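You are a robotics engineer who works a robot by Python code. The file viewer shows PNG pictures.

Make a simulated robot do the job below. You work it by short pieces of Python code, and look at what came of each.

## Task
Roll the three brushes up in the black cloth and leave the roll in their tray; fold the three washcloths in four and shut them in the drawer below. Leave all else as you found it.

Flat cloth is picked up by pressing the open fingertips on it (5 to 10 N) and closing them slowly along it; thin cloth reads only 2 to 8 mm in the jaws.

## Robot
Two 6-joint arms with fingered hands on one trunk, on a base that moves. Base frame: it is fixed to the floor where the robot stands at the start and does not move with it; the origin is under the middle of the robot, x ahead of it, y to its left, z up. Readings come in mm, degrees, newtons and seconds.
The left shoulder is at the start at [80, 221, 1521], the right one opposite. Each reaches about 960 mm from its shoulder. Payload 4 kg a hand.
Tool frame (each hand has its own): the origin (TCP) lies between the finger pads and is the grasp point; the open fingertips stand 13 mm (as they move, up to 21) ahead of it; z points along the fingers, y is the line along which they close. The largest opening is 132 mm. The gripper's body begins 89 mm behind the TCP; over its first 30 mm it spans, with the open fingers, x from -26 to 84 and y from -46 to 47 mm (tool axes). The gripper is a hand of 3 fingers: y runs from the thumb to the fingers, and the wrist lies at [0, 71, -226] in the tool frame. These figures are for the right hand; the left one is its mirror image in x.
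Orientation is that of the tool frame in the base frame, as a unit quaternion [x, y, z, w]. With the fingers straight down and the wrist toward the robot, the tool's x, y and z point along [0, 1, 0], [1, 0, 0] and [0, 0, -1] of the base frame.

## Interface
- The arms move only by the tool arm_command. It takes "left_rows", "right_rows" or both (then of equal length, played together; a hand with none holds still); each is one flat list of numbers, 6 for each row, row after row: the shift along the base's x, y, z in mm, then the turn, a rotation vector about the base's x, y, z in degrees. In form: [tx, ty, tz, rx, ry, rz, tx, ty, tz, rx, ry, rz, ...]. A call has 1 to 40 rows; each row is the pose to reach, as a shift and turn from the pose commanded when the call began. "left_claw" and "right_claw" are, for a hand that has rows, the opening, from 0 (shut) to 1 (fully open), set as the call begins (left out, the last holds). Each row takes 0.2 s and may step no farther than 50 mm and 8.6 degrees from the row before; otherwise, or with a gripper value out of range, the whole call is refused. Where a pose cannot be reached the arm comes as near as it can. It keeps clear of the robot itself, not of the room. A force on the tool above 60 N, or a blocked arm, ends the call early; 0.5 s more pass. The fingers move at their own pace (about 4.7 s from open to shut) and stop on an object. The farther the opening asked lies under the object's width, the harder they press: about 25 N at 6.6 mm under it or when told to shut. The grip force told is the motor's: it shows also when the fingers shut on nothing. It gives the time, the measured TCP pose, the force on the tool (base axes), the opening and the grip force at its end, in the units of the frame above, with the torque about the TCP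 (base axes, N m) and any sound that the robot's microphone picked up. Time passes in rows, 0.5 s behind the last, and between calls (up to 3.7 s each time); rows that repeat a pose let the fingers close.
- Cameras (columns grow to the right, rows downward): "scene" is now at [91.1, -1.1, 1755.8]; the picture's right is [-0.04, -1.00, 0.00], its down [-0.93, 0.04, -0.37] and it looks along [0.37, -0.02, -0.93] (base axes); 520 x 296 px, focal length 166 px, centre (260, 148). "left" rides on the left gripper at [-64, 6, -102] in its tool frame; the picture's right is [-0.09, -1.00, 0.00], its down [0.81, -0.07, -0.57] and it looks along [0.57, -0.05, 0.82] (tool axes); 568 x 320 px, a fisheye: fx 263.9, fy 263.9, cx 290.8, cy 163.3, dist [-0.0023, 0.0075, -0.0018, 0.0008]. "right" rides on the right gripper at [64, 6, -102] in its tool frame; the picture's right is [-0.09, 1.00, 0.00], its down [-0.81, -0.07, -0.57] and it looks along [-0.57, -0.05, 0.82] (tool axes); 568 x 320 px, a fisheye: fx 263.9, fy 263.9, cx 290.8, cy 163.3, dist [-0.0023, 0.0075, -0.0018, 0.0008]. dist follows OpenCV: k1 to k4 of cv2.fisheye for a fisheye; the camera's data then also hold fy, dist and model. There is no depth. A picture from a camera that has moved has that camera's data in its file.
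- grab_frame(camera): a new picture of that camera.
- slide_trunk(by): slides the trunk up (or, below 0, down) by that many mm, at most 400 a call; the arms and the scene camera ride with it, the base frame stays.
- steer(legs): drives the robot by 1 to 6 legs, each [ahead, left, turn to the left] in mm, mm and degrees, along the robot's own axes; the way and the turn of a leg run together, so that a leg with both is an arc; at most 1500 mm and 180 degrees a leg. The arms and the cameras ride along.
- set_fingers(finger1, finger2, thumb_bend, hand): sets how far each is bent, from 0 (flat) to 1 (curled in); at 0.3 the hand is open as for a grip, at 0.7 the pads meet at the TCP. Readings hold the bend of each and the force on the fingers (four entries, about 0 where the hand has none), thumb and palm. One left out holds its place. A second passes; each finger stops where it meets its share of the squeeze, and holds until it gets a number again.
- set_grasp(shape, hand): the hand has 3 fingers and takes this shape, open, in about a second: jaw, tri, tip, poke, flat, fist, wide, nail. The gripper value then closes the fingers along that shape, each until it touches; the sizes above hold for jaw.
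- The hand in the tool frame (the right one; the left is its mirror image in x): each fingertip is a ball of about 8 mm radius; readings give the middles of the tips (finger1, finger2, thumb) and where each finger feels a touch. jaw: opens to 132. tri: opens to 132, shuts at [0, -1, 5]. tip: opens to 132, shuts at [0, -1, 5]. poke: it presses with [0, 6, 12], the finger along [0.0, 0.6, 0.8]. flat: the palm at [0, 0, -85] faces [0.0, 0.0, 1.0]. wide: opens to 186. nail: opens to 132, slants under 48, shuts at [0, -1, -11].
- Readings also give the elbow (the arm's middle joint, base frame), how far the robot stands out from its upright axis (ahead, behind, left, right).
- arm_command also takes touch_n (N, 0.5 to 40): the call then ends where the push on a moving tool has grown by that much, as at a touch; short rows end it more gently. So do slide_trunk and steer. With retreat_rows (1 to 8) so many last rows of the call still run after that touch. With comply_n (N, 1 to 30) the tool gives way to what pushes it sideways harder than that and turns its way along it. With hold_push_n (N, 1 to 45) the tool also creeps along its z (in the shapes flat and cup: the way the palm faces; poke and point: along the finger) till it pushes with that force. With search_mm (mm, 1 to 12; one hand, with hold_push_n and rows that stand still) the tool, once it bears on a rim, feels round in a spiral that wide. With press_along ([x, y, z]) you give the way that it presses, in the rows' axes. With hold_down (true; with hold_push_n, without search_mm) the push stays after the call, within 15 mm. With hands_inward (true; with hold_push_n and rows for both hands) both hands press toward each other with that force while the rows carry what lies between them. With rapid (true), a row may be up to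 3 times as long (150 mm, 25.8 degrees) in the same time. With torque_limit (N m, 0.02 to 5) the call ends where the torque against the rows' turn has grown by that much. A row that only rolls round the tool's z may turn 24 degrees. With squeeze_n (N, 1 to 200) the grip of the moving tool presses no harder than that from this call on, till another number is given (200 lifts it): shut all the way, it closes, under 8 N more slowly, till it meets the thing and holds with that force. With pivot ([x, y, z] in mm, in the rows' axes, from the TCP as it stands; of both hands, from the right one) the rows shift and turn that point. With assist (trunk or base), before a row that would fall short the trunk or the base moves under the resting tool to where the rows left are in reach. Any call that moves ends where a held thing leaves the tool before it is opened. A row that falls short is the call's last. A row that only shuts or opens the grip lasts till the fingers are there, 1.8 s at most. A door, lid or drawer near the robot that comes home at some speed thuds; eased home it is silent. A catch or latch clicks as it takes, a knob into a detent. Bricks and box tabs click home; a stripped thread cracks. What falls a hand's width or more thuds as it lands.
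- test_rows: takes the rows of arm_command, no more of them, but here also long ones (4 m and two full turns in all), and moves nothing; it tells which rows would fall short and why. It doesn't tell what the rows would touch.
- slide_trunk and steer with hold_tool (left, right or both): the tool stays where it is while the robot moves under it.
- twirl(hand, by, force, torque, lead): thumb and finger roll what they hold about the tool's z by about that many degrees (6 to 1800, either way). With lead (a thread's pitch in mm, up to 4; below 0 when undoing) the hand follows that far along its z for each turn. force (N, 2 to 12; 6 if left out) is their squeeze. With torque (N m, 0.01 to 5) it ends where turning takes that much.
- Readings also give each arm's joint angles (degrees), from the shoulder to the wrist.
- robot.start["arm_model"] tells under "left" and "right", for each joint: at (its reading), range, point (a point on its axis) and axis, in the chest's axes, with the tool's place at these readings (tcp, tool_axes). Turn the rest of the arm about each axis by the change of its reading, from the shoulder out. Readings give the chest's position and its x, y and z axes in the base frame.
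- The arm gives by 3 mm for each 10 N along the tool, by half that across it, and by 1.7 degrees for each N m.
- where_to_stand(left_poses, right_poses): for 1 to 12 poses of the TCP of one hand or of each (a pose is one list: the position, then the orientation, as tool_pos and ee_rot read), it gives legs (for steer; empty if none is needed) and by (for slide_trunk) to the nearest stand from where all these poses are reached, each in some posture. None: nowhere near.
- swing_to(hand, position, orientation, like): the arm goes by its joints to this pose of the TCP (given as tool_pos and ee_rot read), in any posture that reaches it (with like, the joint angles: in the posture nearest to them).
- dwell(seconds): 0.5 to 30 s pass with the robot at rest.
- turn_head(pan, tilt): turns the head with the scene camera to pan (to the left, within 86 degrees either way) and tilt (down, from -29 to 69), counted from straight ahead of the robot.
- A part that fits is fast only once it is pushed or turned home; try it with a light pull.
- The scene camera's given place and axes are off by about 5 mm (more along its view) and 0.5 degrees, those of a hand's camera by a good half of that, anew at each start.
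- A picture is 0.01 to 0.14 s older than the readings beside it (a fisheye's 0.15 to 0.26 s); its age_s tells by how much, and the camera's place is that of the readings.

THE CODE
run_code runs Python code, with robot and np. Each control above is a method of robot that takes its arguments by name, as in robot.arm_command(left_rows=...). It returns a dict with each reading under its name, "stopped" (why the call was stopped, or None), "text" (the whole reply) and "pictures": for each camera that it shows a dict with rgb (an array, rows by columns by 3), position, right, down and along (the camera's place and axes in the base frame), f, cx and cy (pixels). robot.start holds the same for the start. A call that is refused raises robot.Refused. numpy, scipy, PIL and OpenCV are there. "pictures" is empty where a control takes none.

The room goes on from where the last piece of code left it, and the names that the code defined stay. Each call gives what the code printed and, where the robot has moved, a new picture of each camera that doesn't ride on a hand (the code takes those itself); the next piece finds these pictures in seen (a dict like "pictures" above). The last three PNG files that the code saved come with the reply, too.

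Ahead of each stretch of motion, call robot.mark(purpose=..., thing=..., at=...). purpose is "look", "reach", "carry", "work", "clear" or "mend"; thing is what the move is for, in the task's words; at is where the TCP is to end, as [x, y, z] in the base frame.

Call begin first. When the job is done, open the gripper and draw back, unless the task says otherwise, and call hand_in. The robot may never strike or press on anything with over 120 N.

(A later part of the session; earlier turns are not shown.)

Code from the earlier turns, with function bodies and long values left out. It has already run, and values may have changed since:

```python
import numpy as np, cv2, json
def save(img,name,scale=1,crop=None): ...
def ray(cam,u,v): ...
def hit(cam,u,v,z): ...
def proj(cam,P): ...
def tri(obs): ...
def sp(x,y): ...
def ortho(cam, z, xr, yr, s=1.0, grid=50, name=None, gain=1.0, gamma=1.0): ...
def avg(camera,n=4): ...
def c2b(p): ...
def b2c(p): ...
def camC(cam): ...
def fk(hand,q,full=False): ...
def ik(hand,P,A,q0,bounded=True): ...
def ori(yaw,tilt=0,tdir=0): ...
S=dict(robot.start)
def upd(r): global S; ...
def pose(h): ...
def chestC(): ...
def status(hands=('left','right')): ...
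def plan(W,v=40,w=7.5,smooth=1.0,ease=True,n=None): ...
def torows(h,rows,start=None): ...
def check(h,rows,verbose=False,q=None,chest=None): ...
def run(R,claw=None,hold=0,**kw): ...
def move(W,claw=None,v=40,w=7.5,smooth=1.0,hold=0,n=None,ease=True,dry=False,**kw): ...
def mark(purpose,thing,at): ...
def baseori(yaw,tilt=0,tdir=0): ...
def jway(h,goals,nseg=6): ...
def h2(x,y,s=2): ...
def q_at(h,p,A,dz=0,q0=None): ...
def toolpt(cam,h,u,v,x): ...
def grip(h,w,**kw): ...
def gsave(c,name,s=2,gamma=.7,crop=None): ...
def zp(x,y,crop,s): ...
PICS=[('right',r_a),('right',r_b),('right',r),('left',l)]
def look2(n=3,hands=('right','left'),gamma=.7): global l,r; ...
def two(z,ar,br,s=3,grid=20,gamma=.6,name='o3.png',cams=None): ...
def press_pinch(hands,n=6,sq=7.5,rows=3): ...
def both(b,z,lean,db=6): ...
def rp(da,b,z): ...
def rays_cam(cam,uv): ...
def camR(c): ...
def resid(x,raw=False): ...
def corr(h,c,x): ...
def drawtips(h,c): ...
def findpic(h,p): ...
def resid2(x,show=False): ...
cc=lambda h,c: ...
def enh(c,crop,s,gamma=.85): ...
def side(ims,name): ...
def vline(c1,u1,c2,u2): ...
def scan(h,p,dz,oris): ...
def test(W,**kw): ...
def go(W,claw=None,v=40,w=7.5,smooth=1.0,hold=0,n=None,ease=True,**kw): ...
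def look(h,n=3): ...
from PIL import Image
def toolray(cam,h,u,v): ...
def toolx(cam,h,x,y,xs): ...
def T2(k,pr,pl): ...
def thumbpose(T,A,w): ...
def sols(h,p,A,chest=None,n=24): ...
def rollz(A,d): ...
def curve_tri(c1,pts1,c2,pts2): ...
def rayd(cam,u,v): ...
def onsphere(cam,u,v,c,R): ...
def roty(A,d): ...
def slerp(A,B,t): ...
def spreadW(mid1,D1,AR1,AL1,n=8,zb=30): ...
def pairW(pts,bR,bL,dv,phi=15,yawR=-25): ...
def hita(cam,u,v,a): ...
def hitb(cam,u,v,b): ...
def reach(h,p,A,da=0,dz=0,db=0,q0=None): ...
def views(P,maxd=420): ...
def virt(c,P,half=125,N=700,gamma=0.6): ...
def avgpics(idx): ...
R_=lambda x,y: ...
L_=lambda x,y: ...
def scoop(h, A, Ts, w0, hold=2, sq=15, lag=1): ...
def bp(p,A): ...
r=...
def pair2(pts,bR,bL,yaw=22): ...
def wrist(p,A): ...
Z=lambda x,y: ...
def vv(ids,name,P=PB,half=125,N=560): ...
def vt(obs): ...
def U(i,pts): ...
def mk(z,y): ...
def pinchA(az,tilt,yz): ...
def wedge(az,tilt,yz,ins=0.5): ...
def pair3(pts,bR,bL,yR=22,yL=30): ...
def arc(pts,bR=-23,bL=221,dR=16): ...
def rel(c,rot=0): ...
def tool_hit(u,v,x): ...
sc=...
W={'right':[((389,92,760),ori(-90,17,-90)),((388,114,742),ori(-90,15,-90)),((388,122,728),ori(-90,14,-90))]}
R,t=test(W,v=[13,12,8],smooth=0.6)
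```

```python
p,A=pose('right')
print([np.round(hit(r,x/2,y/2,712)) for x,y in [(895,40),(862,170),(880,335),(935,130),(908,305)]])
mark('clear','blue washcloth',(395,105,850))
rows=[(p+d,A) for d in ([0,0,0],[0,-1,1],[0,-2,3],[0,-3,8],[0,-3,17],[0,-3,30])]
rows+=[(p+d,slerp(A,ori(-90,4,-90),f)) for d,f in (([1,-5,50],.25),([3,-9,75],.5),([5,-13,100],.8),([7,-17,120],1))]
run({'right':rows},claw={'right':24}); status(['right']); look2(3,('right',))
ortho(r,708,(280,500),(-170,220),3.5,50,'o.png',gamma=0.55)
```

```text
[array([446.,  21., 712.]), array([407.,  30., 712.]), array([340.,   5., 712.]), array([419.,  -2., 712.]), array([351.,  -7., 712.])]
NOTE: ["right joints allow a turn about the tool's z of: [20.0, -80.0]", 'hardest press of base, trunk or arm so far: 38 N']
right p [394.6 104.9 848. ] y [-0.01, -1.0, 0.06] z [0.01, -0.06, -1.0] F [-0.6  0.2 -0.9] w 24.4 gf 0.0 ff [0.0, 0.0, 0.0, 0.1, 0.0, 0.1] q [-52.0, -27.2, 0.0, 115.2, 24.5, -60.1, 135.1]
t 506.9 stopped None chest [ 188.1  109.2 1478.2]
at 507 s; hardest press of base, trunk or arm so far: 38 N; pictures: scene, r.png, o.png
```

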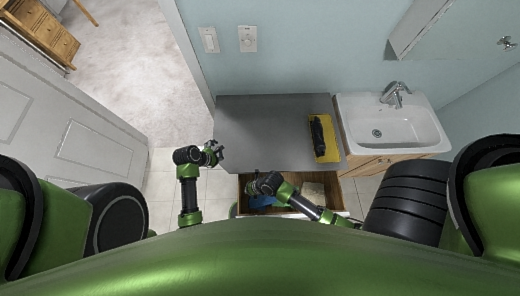

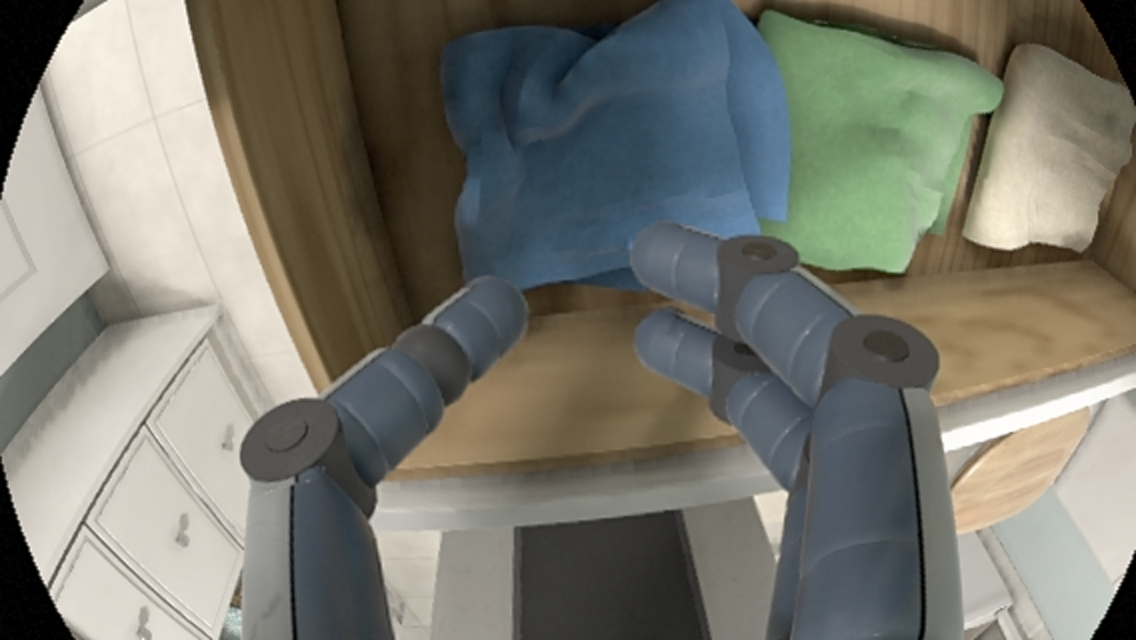

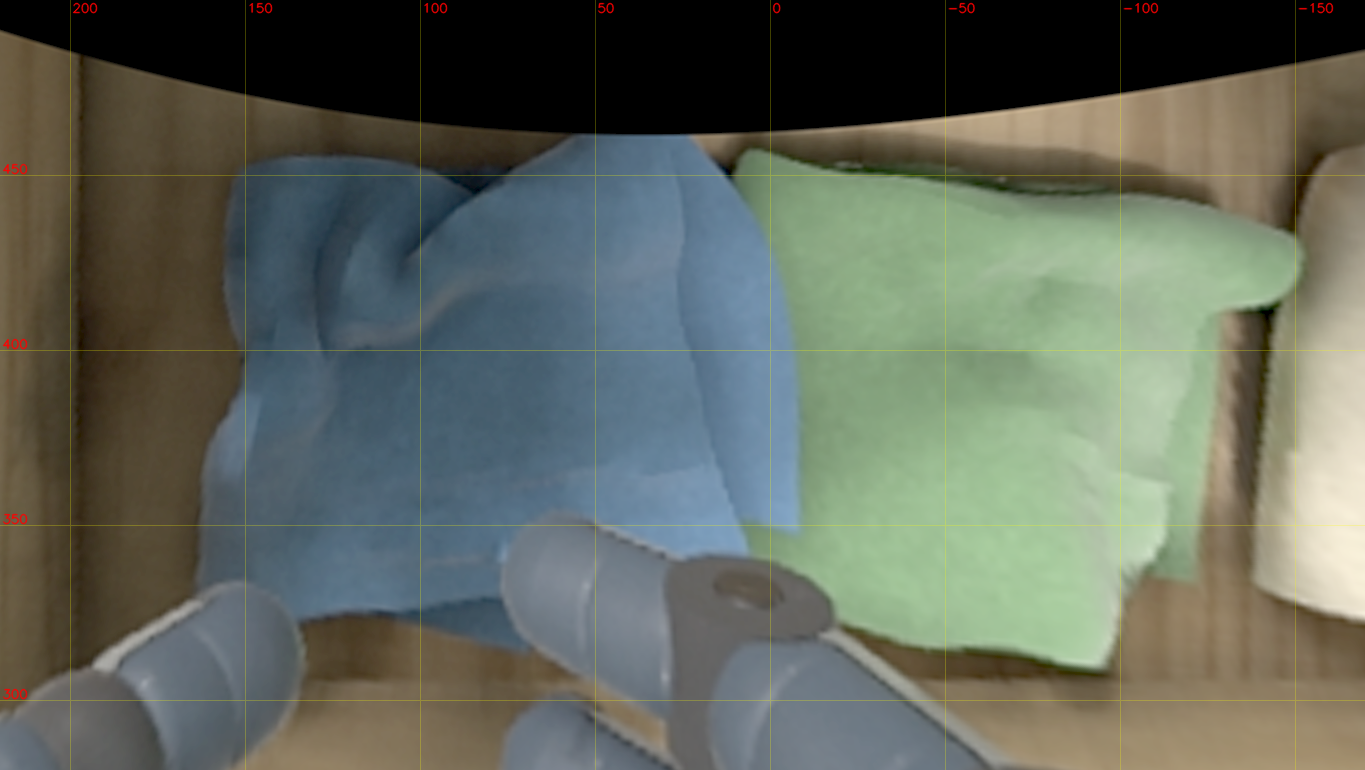

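```python
look2(4,('right',))
rs=[c for h,c in PICS if h=='right']
c0=rs[-3]; print(c0['pose'][0])
sc=look('scene',5); Image.fromarray(enh(sc,(235,165,335,220),12,0.6)).save('s.png')
side([enh(c0,(180,0,480,200),3,0.55),enh(r,(200,0,420,170),4,0.55)],'a.png')
print('inner corner',tri([(c0,908/2,305/2),(r,787/2,221/2)]))
print('outer/inner meet',tri([(c0,893/2,25/2),(r,722/2,12/2)]))
print('crease end',tri([(c0,620/2,122/2),(r,562/2,80/2)]))
print('notch',tri([(c0,700/2,48/2),(r,600/2,42/2)]))
print('far-left',tri([(c0,390/2,65/2),(r,443/2,47/2)]))
```

```text
[387.9 121.6 727.7]
inner corner (array([349.6,  -8. , 711.1]), [0.4, 0.4])
outer/inner meet (array([453.2,  31.5, 721.3]), [2.4, 2.4])
crease end (array([426.3, 101.8, 705.6]), [1.4, 1.4])
notch (array([443.2,  83.5, 711.6]), [0.7, 0.7])
far-left (array([449.2, 151.8, 708.7]), [1.7, 1.7])
at 507 s; hardest press of base, trunk or arm so far: 38 N; pictures: r.png, s.png, a.png
```

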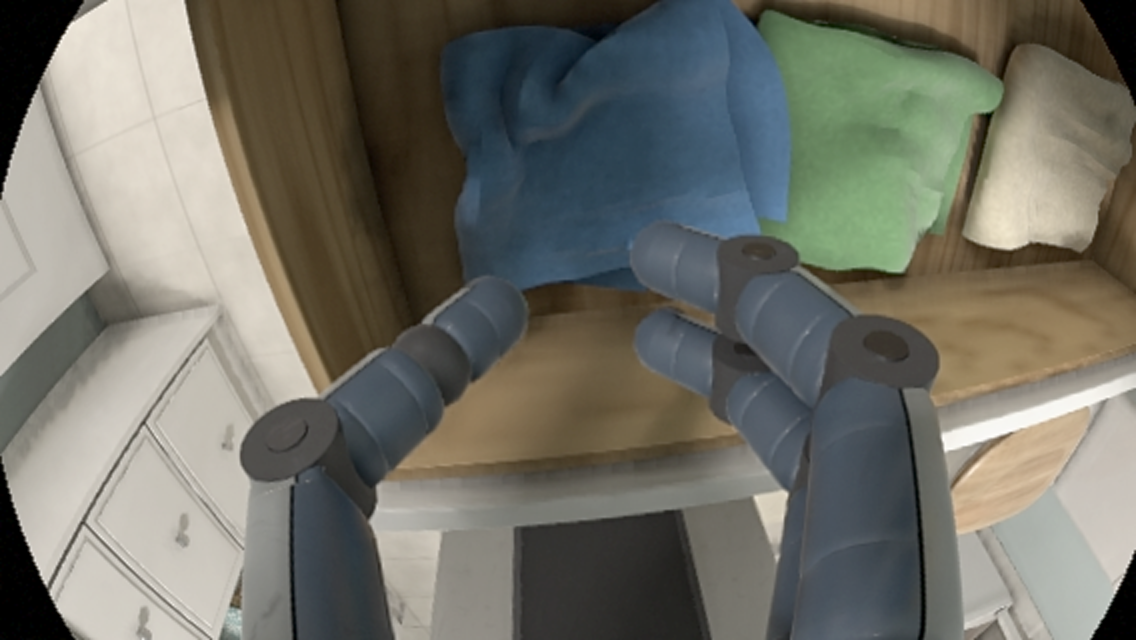

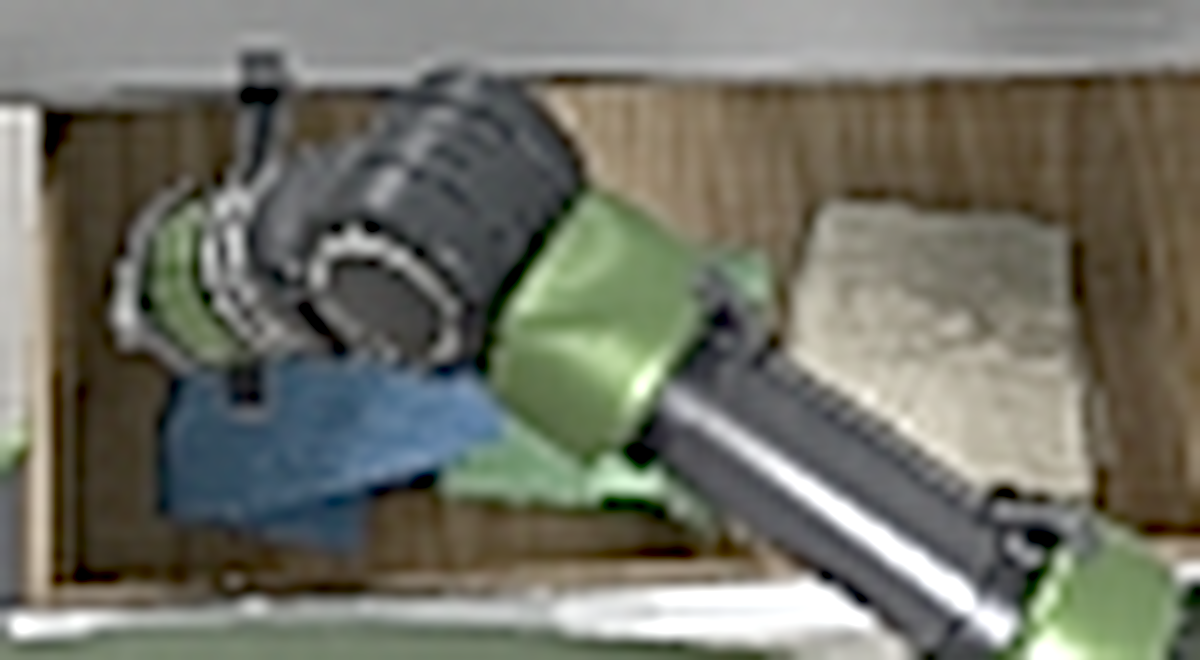

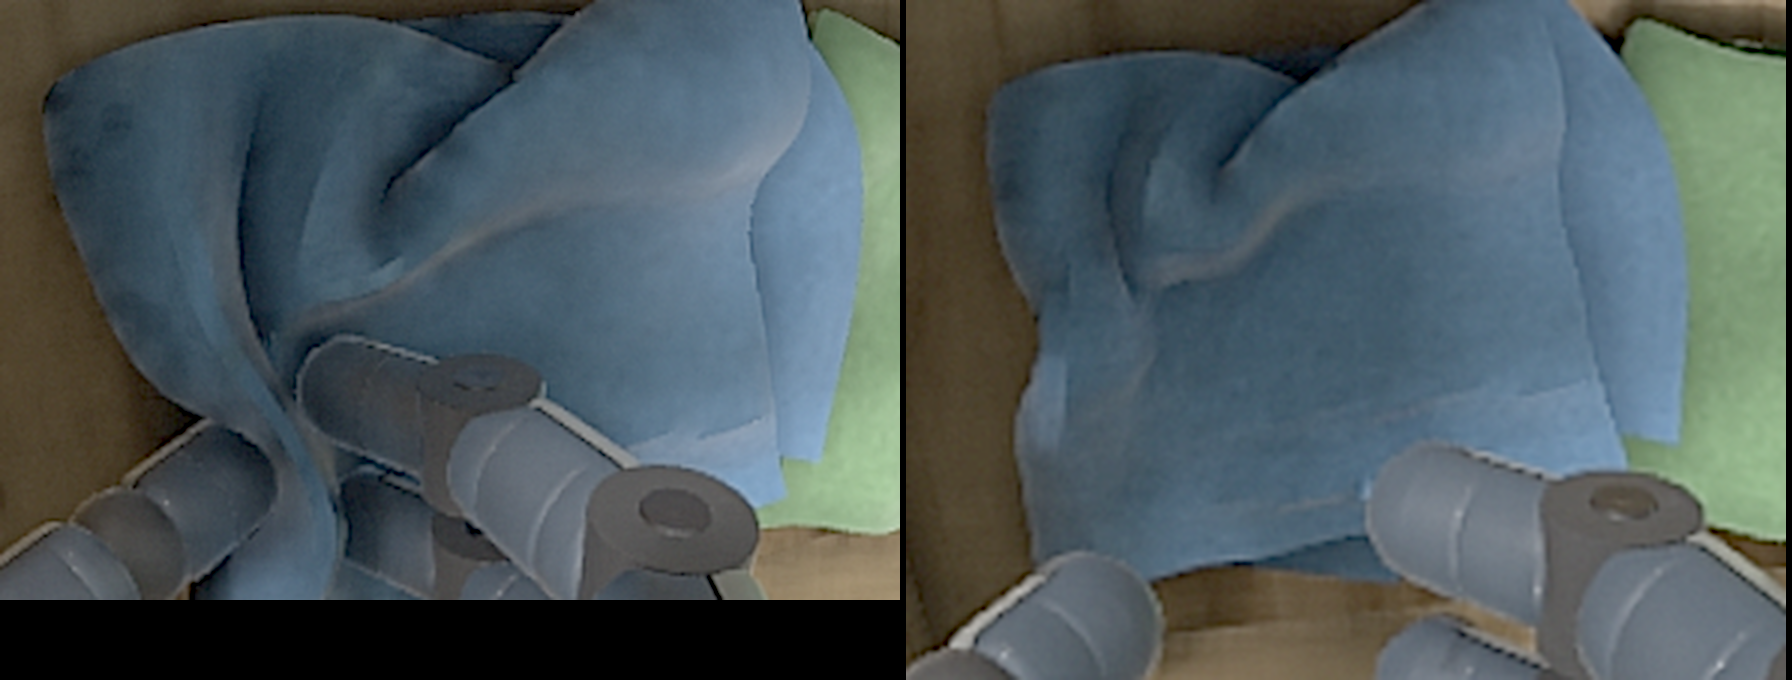

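```python
for nm,(x,y,z) in {'bottom corner':(358,550,694),'top corner':(500,432,712),'fold near':(162,515,705),'green near-left':(440,490,700)}.items():
    print(nm,np.round(hit(sc,235+x/12-.5,165+y/12-.5,z)))
AV=ori(-90,0,0)
W={'right':[((390,92,740),AV),((390,92,716),AV),((390,127,716),AV),((392,62,735),AV),((392,62,710),AV),((392,20,730),ori(-90,10,90)),((392,90,800),ori(-90,10,90)),((392,205,825),ori(-90,10,90)),((392,62,718),ori(-90,35,90))]}
R,t=test(W,v=30,ease=False); print(len(R['right']),t)
```

```text
bottom corner [302.  63. 694.]
top corner [352.  -7. 712.]
fold near [321. 156. 705.]
green near-left [328.  23. 700.]
24 ['every row is in reach']
at 507 s; hardest press of base, trunk or arm so far: 38 N; pictures: scene
```

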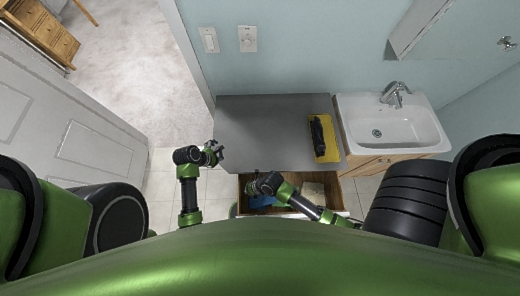

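```python
mark('mend','blue washcloth',(385,125,716))
go({'right':[((386,90,760),AV),((385,89,723),AV)]},v=[35,14])
p,A=pose('right')
run({'right':[(p,A)]*3},hold_push_n=3); print(pose('right')[0],b2c(S['right_force']))
p,A=pose('right')
run({'right':[(p+[0,d,0],A) for d in (4,11,19,27,33,36)]},hold_push_n=2.5)
status(['right']); look2(3,('right',))
sc=look('scene',4); Image.fromarray(enh(sc,(235,165,335,220),12,0.6)).save('s.png')
```

```text
NOTE: ["right joints allow a turn about the tool's z of: [20.0, -320.0]", 'hardest press of base, trunk or arm so far: 38 N']
NOTE: ['left_mean force: [2.52, 0.11, -1.29]', 'right_mean force: [-0.76, -0.08, -0.21]', "right joints allow a turn about the tool's z of: [20.0, -320.0]", 'hardest press of base, trunk or arm so far: 38 N']
[384.8  88.9 719.9] [-0.5  0.3 -0.1]
NOTE: ["right joints allow a turn about the tool's z of: [10.0, -320.0]", 'hardest press of base, trunk or arm so far: 38 N']
right p [385.  124.2 715.9] y [0.0, -1.0, 0.0] z [-0.01, -0.0, -1.0] F [-0.4 -0.8  1.4] w 23.8 gf 0.0 ff [0.0, 0.1, 0.0, 0.0, 0.0, 0.0] q [-54.4, -20.3, 0.0, 86.7, 37.3, -38.6, 120.4]
t 511.7 stopped None chest [ 188.3  109.2 1478.3]
at 512 s; hardest press of base, trunk or arm so far: 38 N; pictures: scene, r.png, s.png
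```

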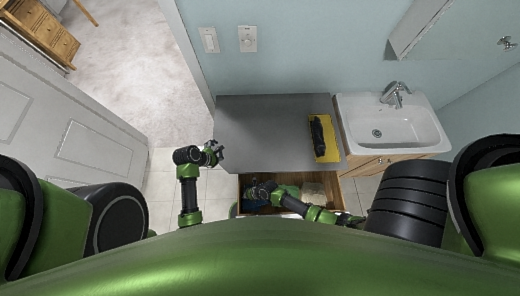

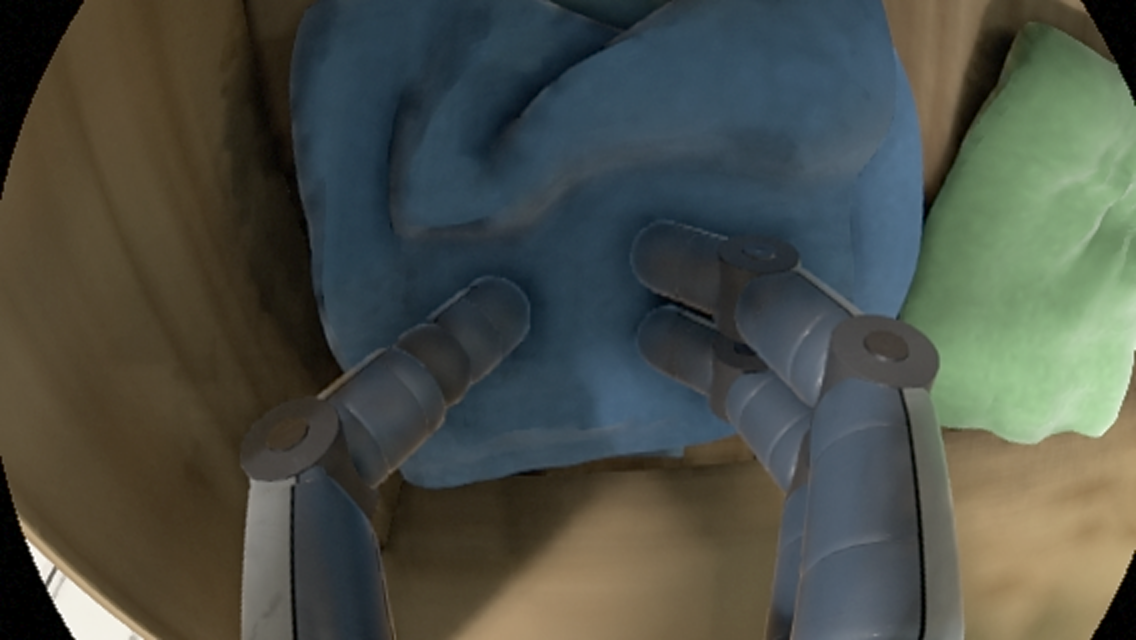

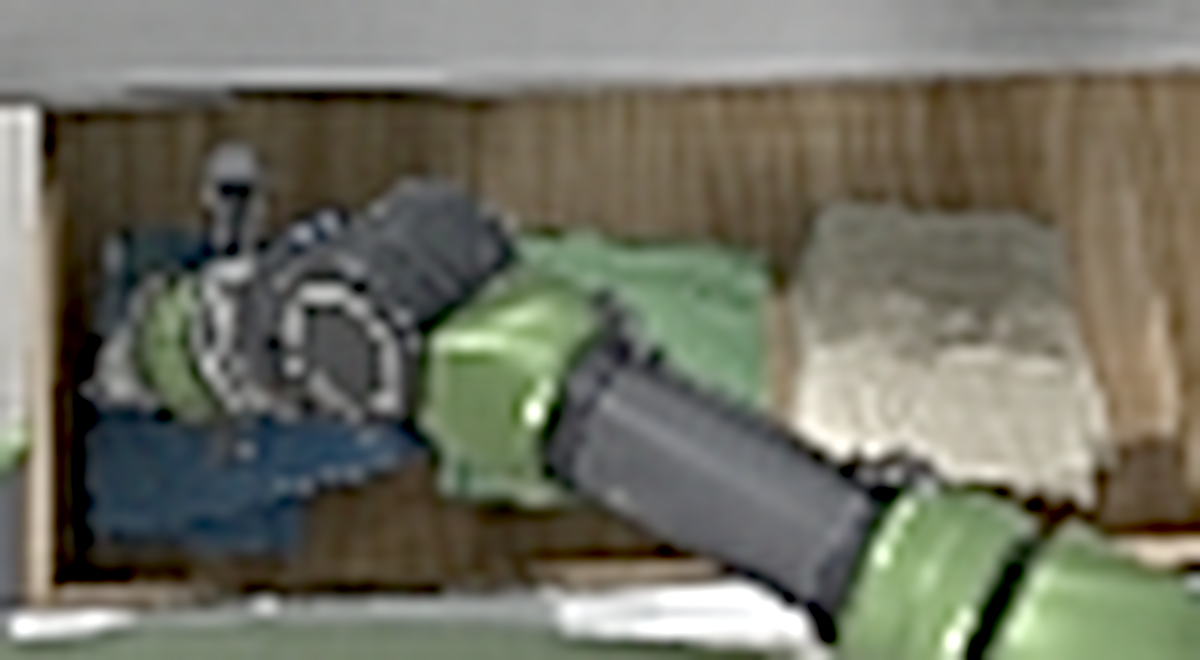

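```python
print('inner',[np.round(hit(r,x/2,y/2,696)) for x,y in [(897,60),(921,150),(920,240),(902,310)]])
print('outer',[np.round(hit(r,x/2,y/2,701)) for x,y in [(893,100),(860,175),(853,230),(858,305)]])
print('green',[np.round(hit(r,x/2,y/2,698)) for x,y in [(1025,28),(960,150),(925,220),(903,310)]])
print('bottom corner',np.round(hit(r,686/2,455/2,694)),np.round(hit(sc,235+298/12-.5,165+550/12-.5,694)))
print('fold',[np.round(hit(r,x/2,y/2,702)) for x,y in [(295,50),(315,280),(400,470)]])
ortho(r,699,(280,470),(-30,220),5,20,'o.png',gamma=0.5)
```

```text
inner [array([440.,  42., 696.]), array([417.,  31., 696.]), array([390.,  26., 696.]), array([366.,  26., 696.])]
outer [array([431.,  45., 701.]), array([411.,  53., 701.]), array([396.,  52., 701.]), array([372.,  46., 701.])]
green [array([455.,   1., 698.]), array([418.,  19., 698.]), array([397.,  27., 698.]), array([367.,  27., 698.])]
bottom corner [307.  93. 694.] [304.  92. 694.]
fold [array([453., 182., 702.]), array([393., 195., 702.]), array([315., 194., 702.])]
at 512 s; hardest press of base, trunk or arm so far: 38 N; pictures: o.png
```

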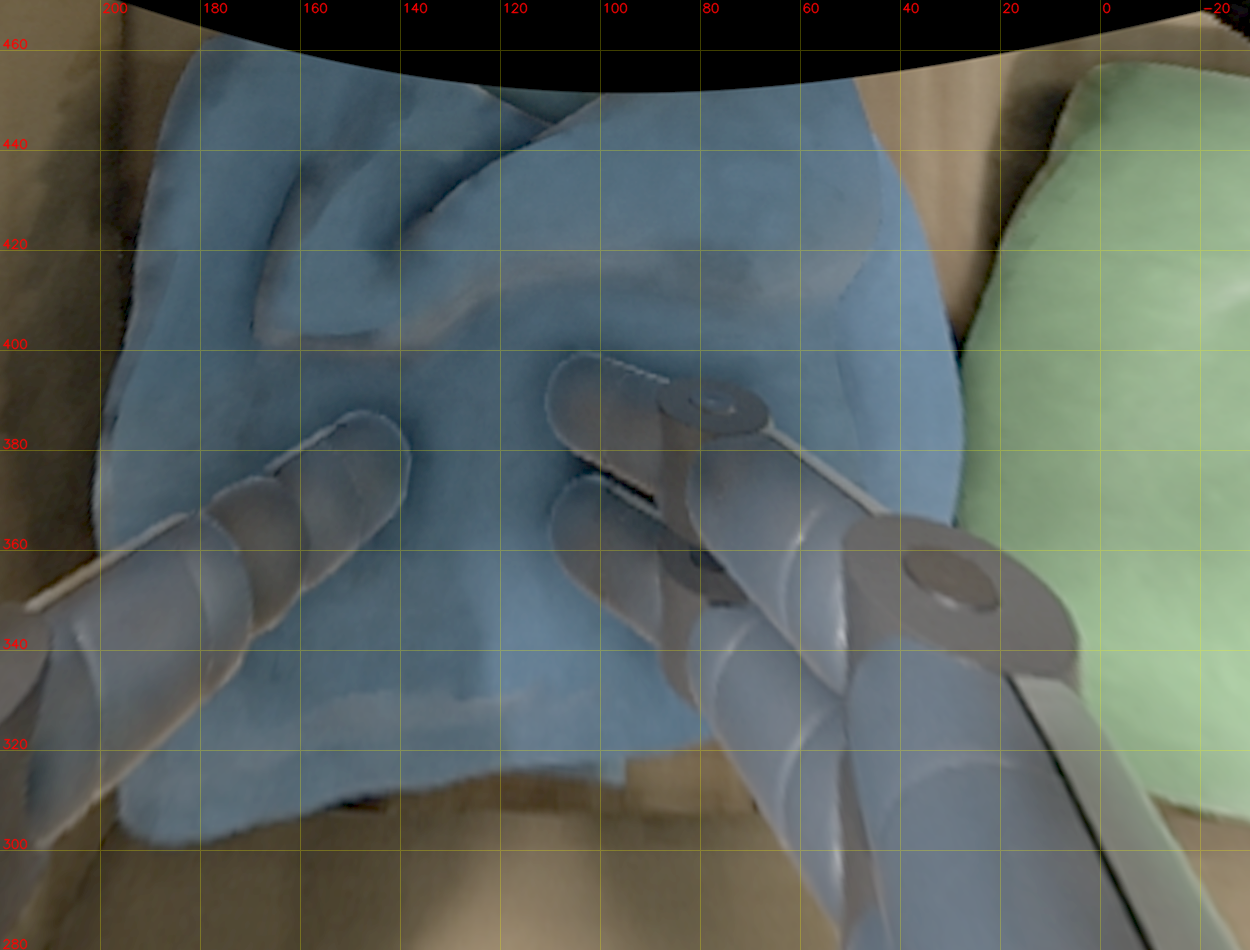

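```python
AE=ori(-90,6,90); PE=np.array([401,61,711.])
mark('mend','blue washcloth',PE)
p,A=pose('right')
go({'right':[(p+[0,0,18],A),(PE+[0,4,26],AE),(PE+[0,0,2],AE)]},v=[12,22,11],smooth=0.6,claw={'right':34})
run({'right':[pose('right')]*4},hold_push_n=6,press_along=[0,0,-1])
status(['right']); print(S['right_fingertips']); look2(3,('right',))
```

```text
NOTE: ["right joints allow a turn about the tool's z of: [30.0, -300.0]", 'hardest press of base, trunk or arm so far: 38 N']
NOTE: ['left_mean force: [2.55, 0.21, -1.31]', 'right_mean force: [-0.53, -0.26, 1.46]', "right joints allow a turn about the tool's z of: [30.0, -300.0]", 'hardest press of base, trunk or arm so far: 38 N']
right p [401.4  61.8 709.2] y [-0.0, -0.99, -0.1] z [0.0, 0.1, -0.99] F [-1.2 -0.2  2.6] w 34.8 gf 0.1 ff [0.0, 0.0, 0.0, 0.1, 0.0, 0.0] q [-31.0, -25.5, 0.0, 86.9, 54.9, -48.6, 87.8]
t 514.8 stopped None chest [ 188.   109.3 1478.3]
[[12.0, 25.2, 4.9], [-12.5, 25.0, 5.0], [0.5, -26.2, 3.9]]
at 515 s; hardest press of base, trunk or arm so far: 38 N; pictures: scene, r.png
```

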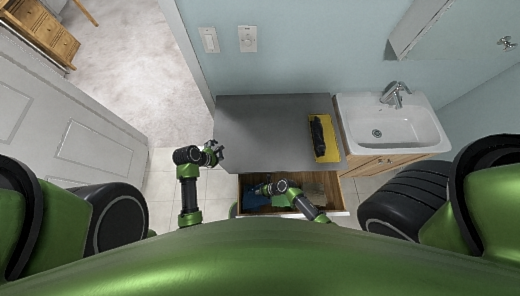

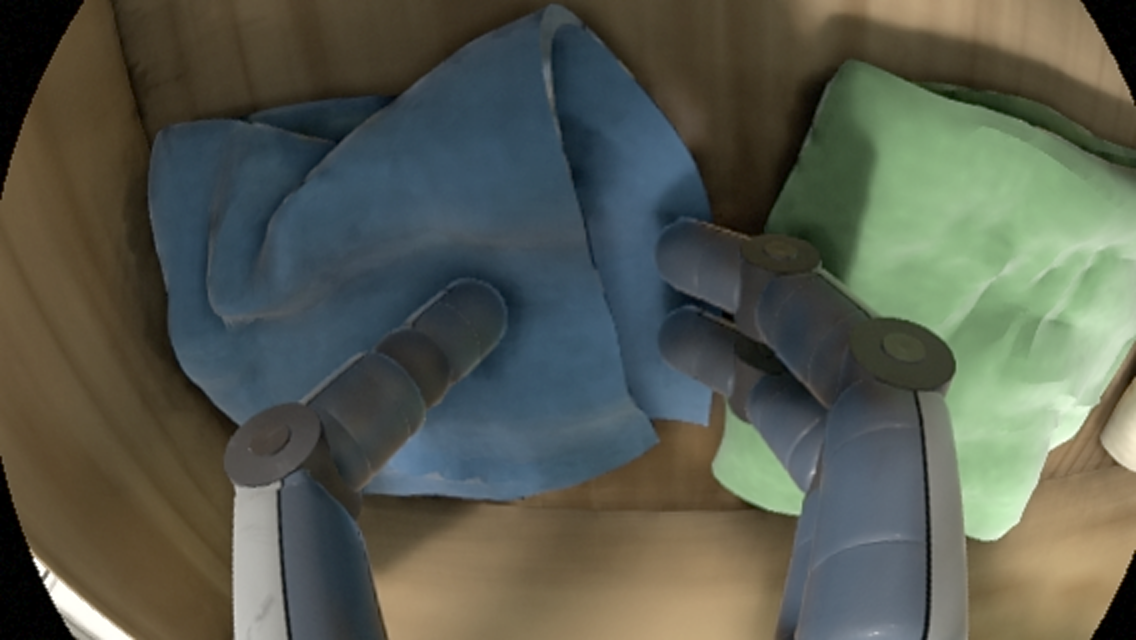

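```python
run({'right':[pose('right')]*3},hold_push_n=6,press_along=[0,0,-1]); print(pose('right')[0],b2c(S['right_force']))
run({'right':[pose('right')]*4},claw={'right':0},hold_push_n=6,press_along=[0,0,-1],squeeze_n=7.5)
status(['right']); look2(3,('right',))
```

```text
NOTE: ['left_mean force: [2.51, 0.21, -1.26]', 'right_mean force: [-0.75, -0.18, 3.2]', "right joints allow a turn about the tool's z of: [30.0, -300.0]", 'hardest press of base, trunk or arm so far: 38 N']
[401.1  61.8 708.2] [-0.4 -0.3  3.5]
NOTE: ['left_mean force: [2.54, 0.27, -1.23]', 'right_mean force: [-0.18, -1.27, 5.76]', "right joints allow a turn about the tool's z of: [30.0, -300.0]", 'hardest press of base, trunk or arm so far: 38 N']
right p [401.2  61.8 708.1] y [-0.0, -0.99, -0.1] z [0.0, 0.1, -0.99] F [-0.8 -1.3  5.4] w 6.4 gf 7.6 ff [0.0, 0.0, 0.0, 0.0, 0.0, 0.1] q [-31.0, -25.5, 0.0, 86.6, 55.1, -48.4, 87.6]
t 518.5 stopped None chest [ 187.9  109.1 1478.3]
at 519 s; hardest press of base, trunk or arm so far: 38 N; pictures: scene, r.png
```

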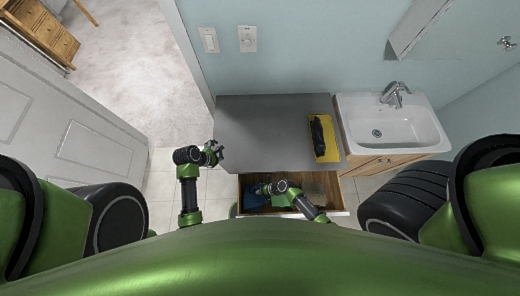

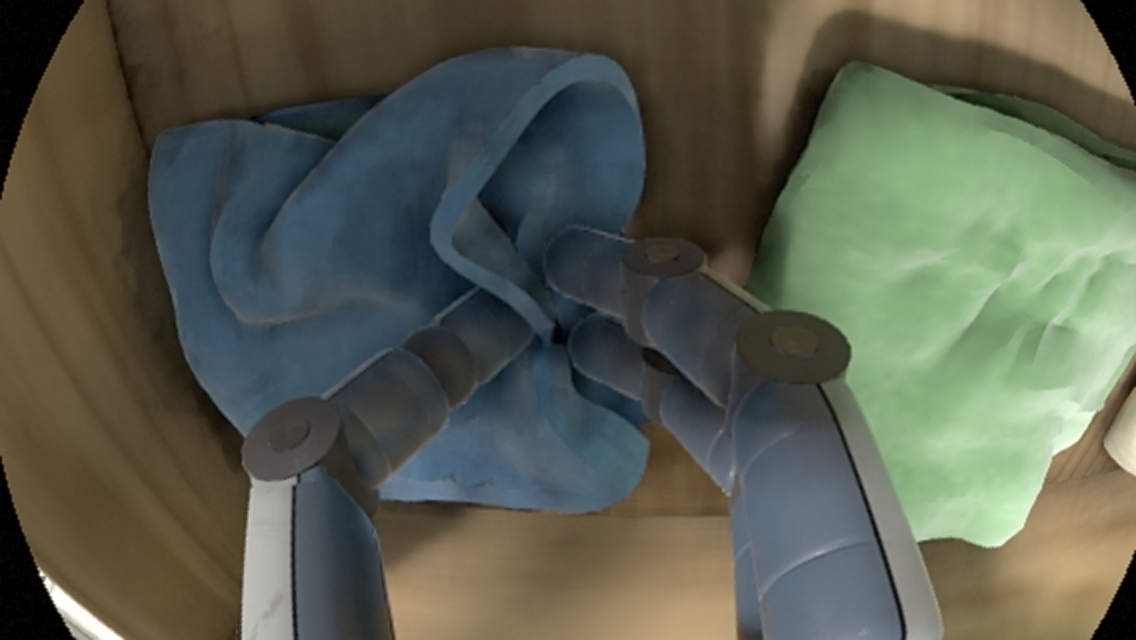

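```python
p,A=pose('right')
mark('mend','blue washcloth',(397,60,795))
go({'right':[((400,55,728),A),((398,22,745),A),((397,40,780),A),((397,70,800),A)]},v=[11,12,14,14],smooth=0.6,squeeze_n=15)
status(['right']); look2(3,('right',))
sc=look('scene',4); Image.fromarray(enh(sc,(235,165,335,220),12,0.6)).save('s.png')
```

```text
NOTE: ["right joints allow a turn about the tool's z of: [30.0, -110.0]", 'hardest press of base, trunk or arm so far: 38 N']
right p [397.   70.  798.8] y [-0.0, -0.99, -0.11] z [0.0, 0.11, -0.99] F [-0.2 -0.3 -0.4] w 4.9 gf 14.5 ff [0.0, 0.0, 0.0, 0.1, 0.0, 0.0] q [-34.2, -31.9, 0.0, 107.1, 46.4, -55.0, 103.6]
t 521.4 stopped None chest [ 188.1  109.2 1478.2]
at 521 s; hardest press of base, trunk or arm so far: 38 N; pictures: scene, r.png, s.png
```

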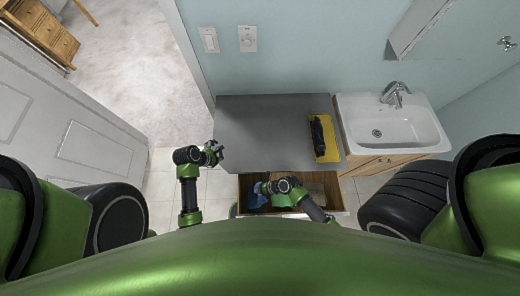

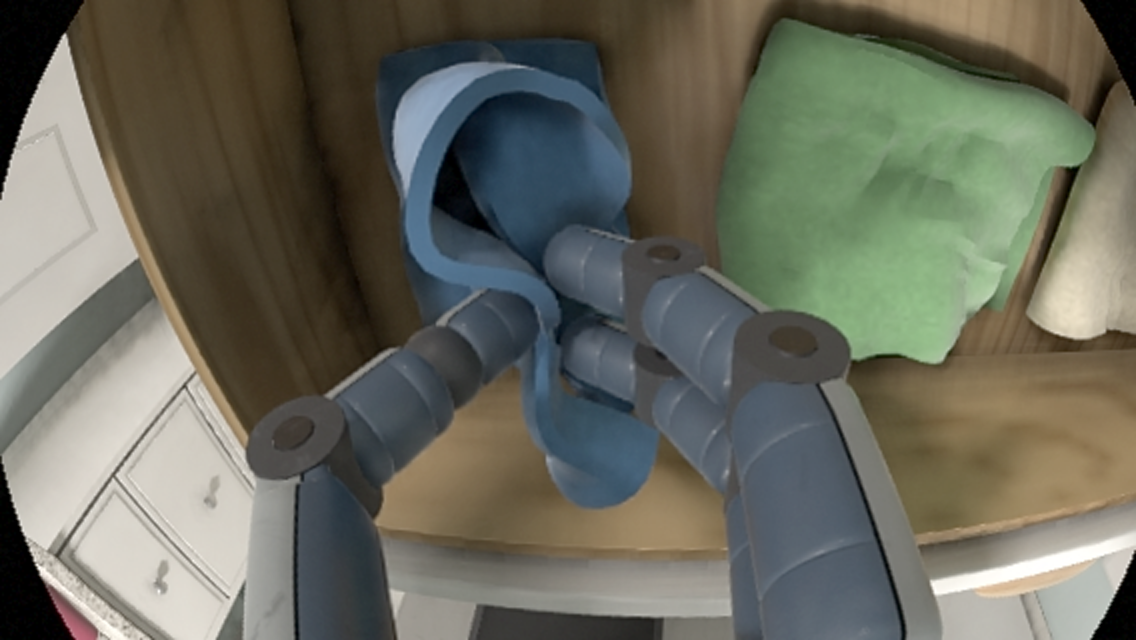

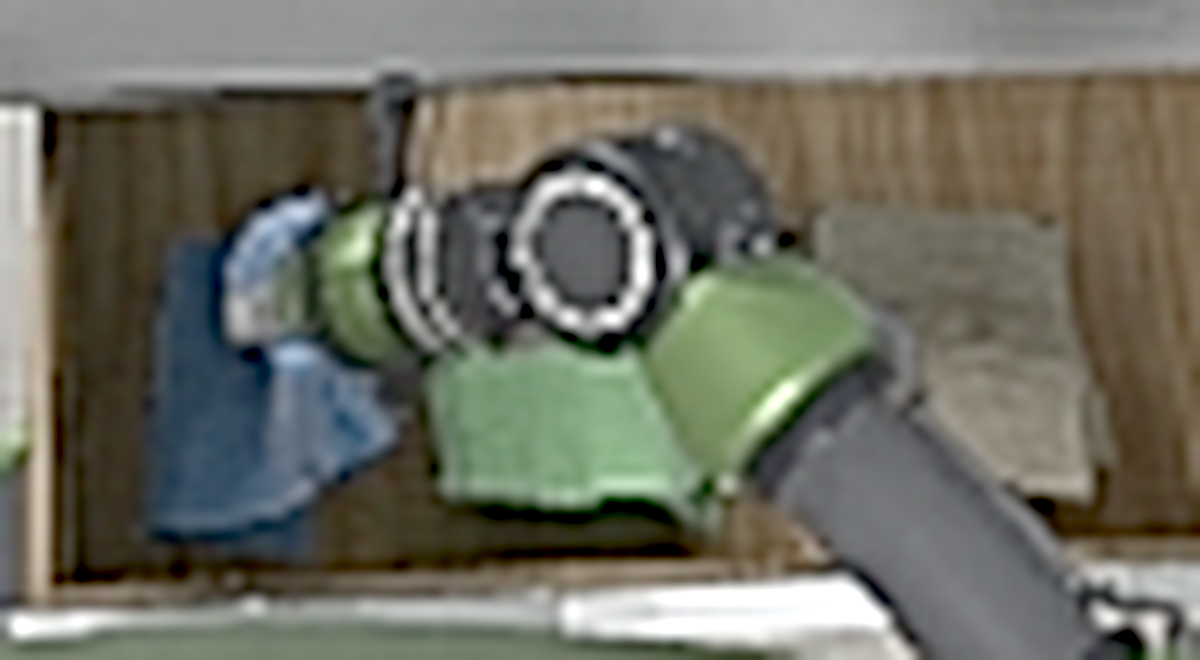

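```python
print([np.round(hit(r,x/2,y/2,697)) for x,y in [(598,42),(380,58),(415,290)]],np.round(hit(sc,235+308/12-.5,165+550/12-.5,694)))
A=pose('right')[1]
W={'right':[((395,125,850),A),((392,172,853),ori(-90,8,90)),((390,200,838),ori(-90,10,90)),((390,204,823),ori(-90,10,90))]}
R,t=test(W,v=[18,16,13,9],smooth=0.6); print(len(R['right']),t)
if t==['every row is in reach']:
    mark('mend','blue washcloth',(390,204,823))
    run(R); status(['right']); look2(3,('right',))
    sc=look('scene',4); Image.fromarray(enh(sc,(225,165,325,220),12,0.6)).save('s.png')
```

```text
[array([449.,  70., 697.]), array([455., 157., 697.]), array([345., 167., 697.])] [303.  87. 694.]
13 ['every row is in reach']
NOTE: ["right joints allow a turn about the tool's z of: [20.0, -120.0]", 'hardest press of base, trunk or arm so far: 38 N']
right p [389.7 204.  823.2] y [0.0, -0.99, -0.17] z [-0.0, 0.17, -0.99] F [0.  0.1 1. ] w 5.2 gf 15.2 ff [0.0, 0.0, 0.0, 0.0, 0.0, 0.0] q [-59.4, -20.3, 0.0, 103.2, 35.1, -42.9, 131.9]
t 524.4 stopped None chest [ 188.3  109.6 1478.3]
at 525 s; hardest press of base, trunk or arm so far: 38 N; pictures: scene, r.png, s.png
```

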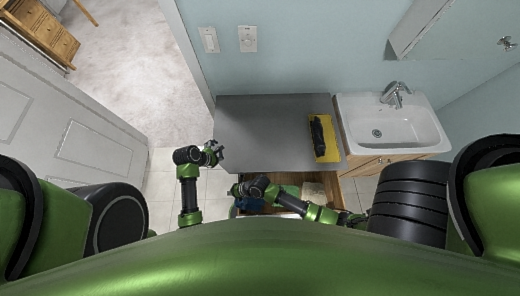

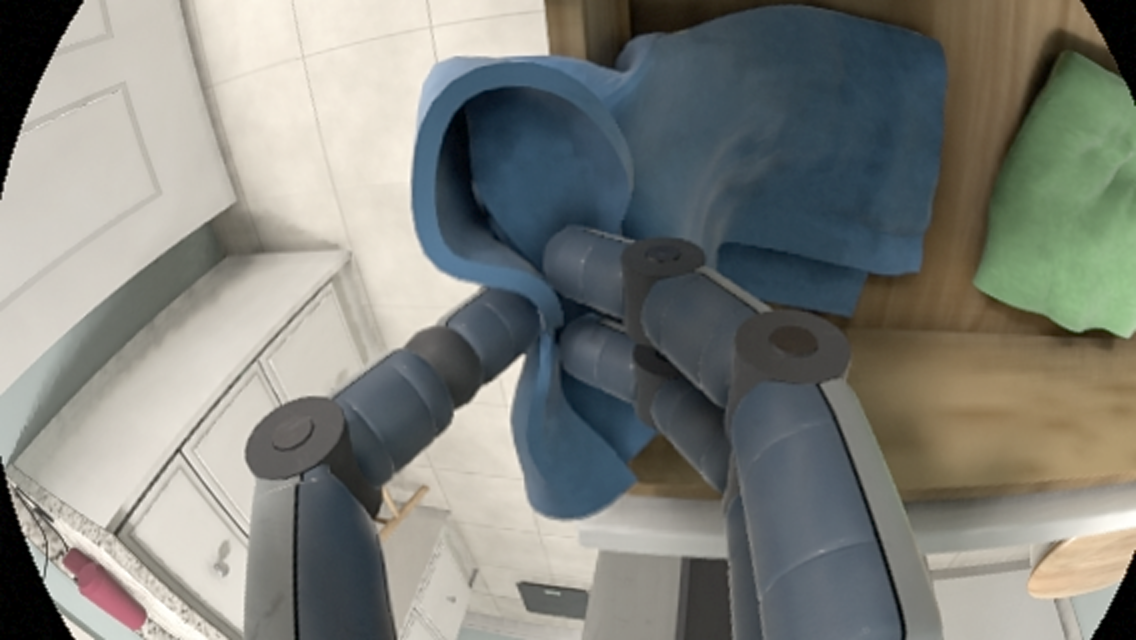

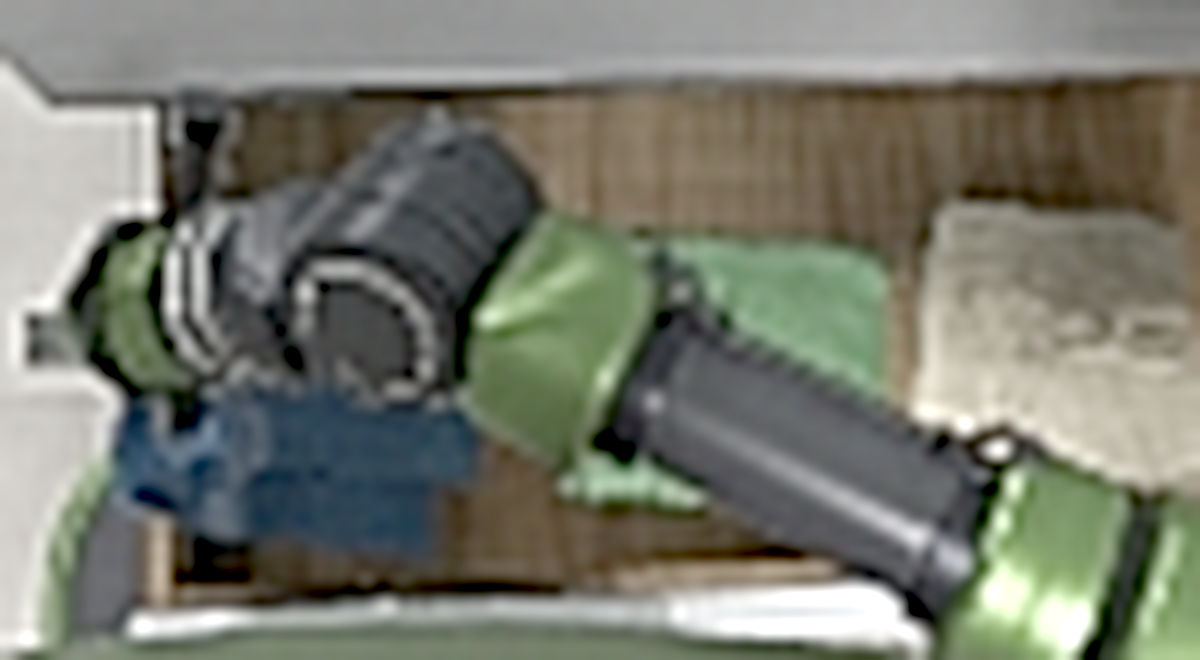

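```python
print([np.round(hit(r,x/2,y/2,697)) for x,y in [(942,45),(942,140),(921,272),(853,316),(725,243),(800,6),(630,45)]])
ortho(r,697,(280,490),(0,230),4.5,20,'o.png',gamma=0.5)
```

```text
[array([446.,  68., 697.]), array([404.,  62., 697.]), array([336.,  59., 697.]), array([308.,  91., 697.]), array([346., 162., 697.]), array([455., 132., 697.]), array([437., 202., 697.])]
at 525 s; hardest press of base, trunk or arm so far: 38 N; pictures: o.png
```

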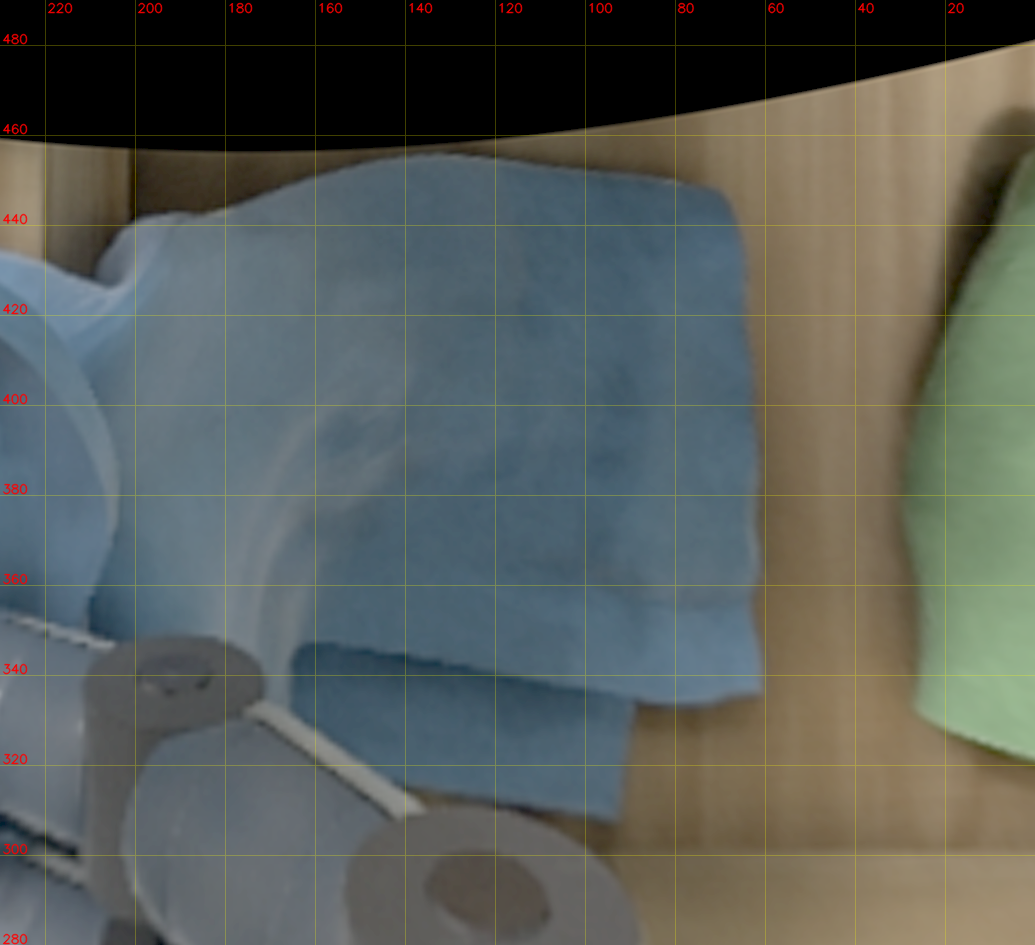

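```python
W={'right':[((388,183,834),ori(-90,12,90)),((386,143,824),ori(-90,17,90)),((385,104,799),ori(-90,23,90)),((384,77,766),ori(-90,29,90)),((383,65,738),ori(-90,33,90))]}
R,t=test(W,v=[12,15,15,14,12],smooth=0.6); print(len(R['right']),t)
if t==['every row is in reach']:
    mark('mend','blue washcloth',(383,65,722))
    run(R); status(['right']); look2(3,('right',))
    sc=look('scene',4); Image.fromarray(enh(sc,(225,165,325,220),12,0.6)).save('s.png')
```

```text
15 ['every row is in reach']
NOTE: ["right joints allow a turn about the tool's z of: [70.0, -270.0]", 'hardest press of base, trunk or arm so far: 38 N']
right p [383.   65.  737.6] y [-0.0, -0.84, -0.54] z [0.0, 0.54, -0.84] F [-0.1 -0.5  0.6] w 5.8 gf 14.7 ff [0.0, 0.1, 0.1, 0.0, 0.1, 0.0] q [2.9, -26.7, 0.0, 79.3, 74.8, -81.8, 53.4]
t 528.4 stopped None chest [ 188.   109.3 1478.2]
at 528 s; hardest press of base, trunk or arm so far: 38 N; pictures: scene, r.png, s.png
```

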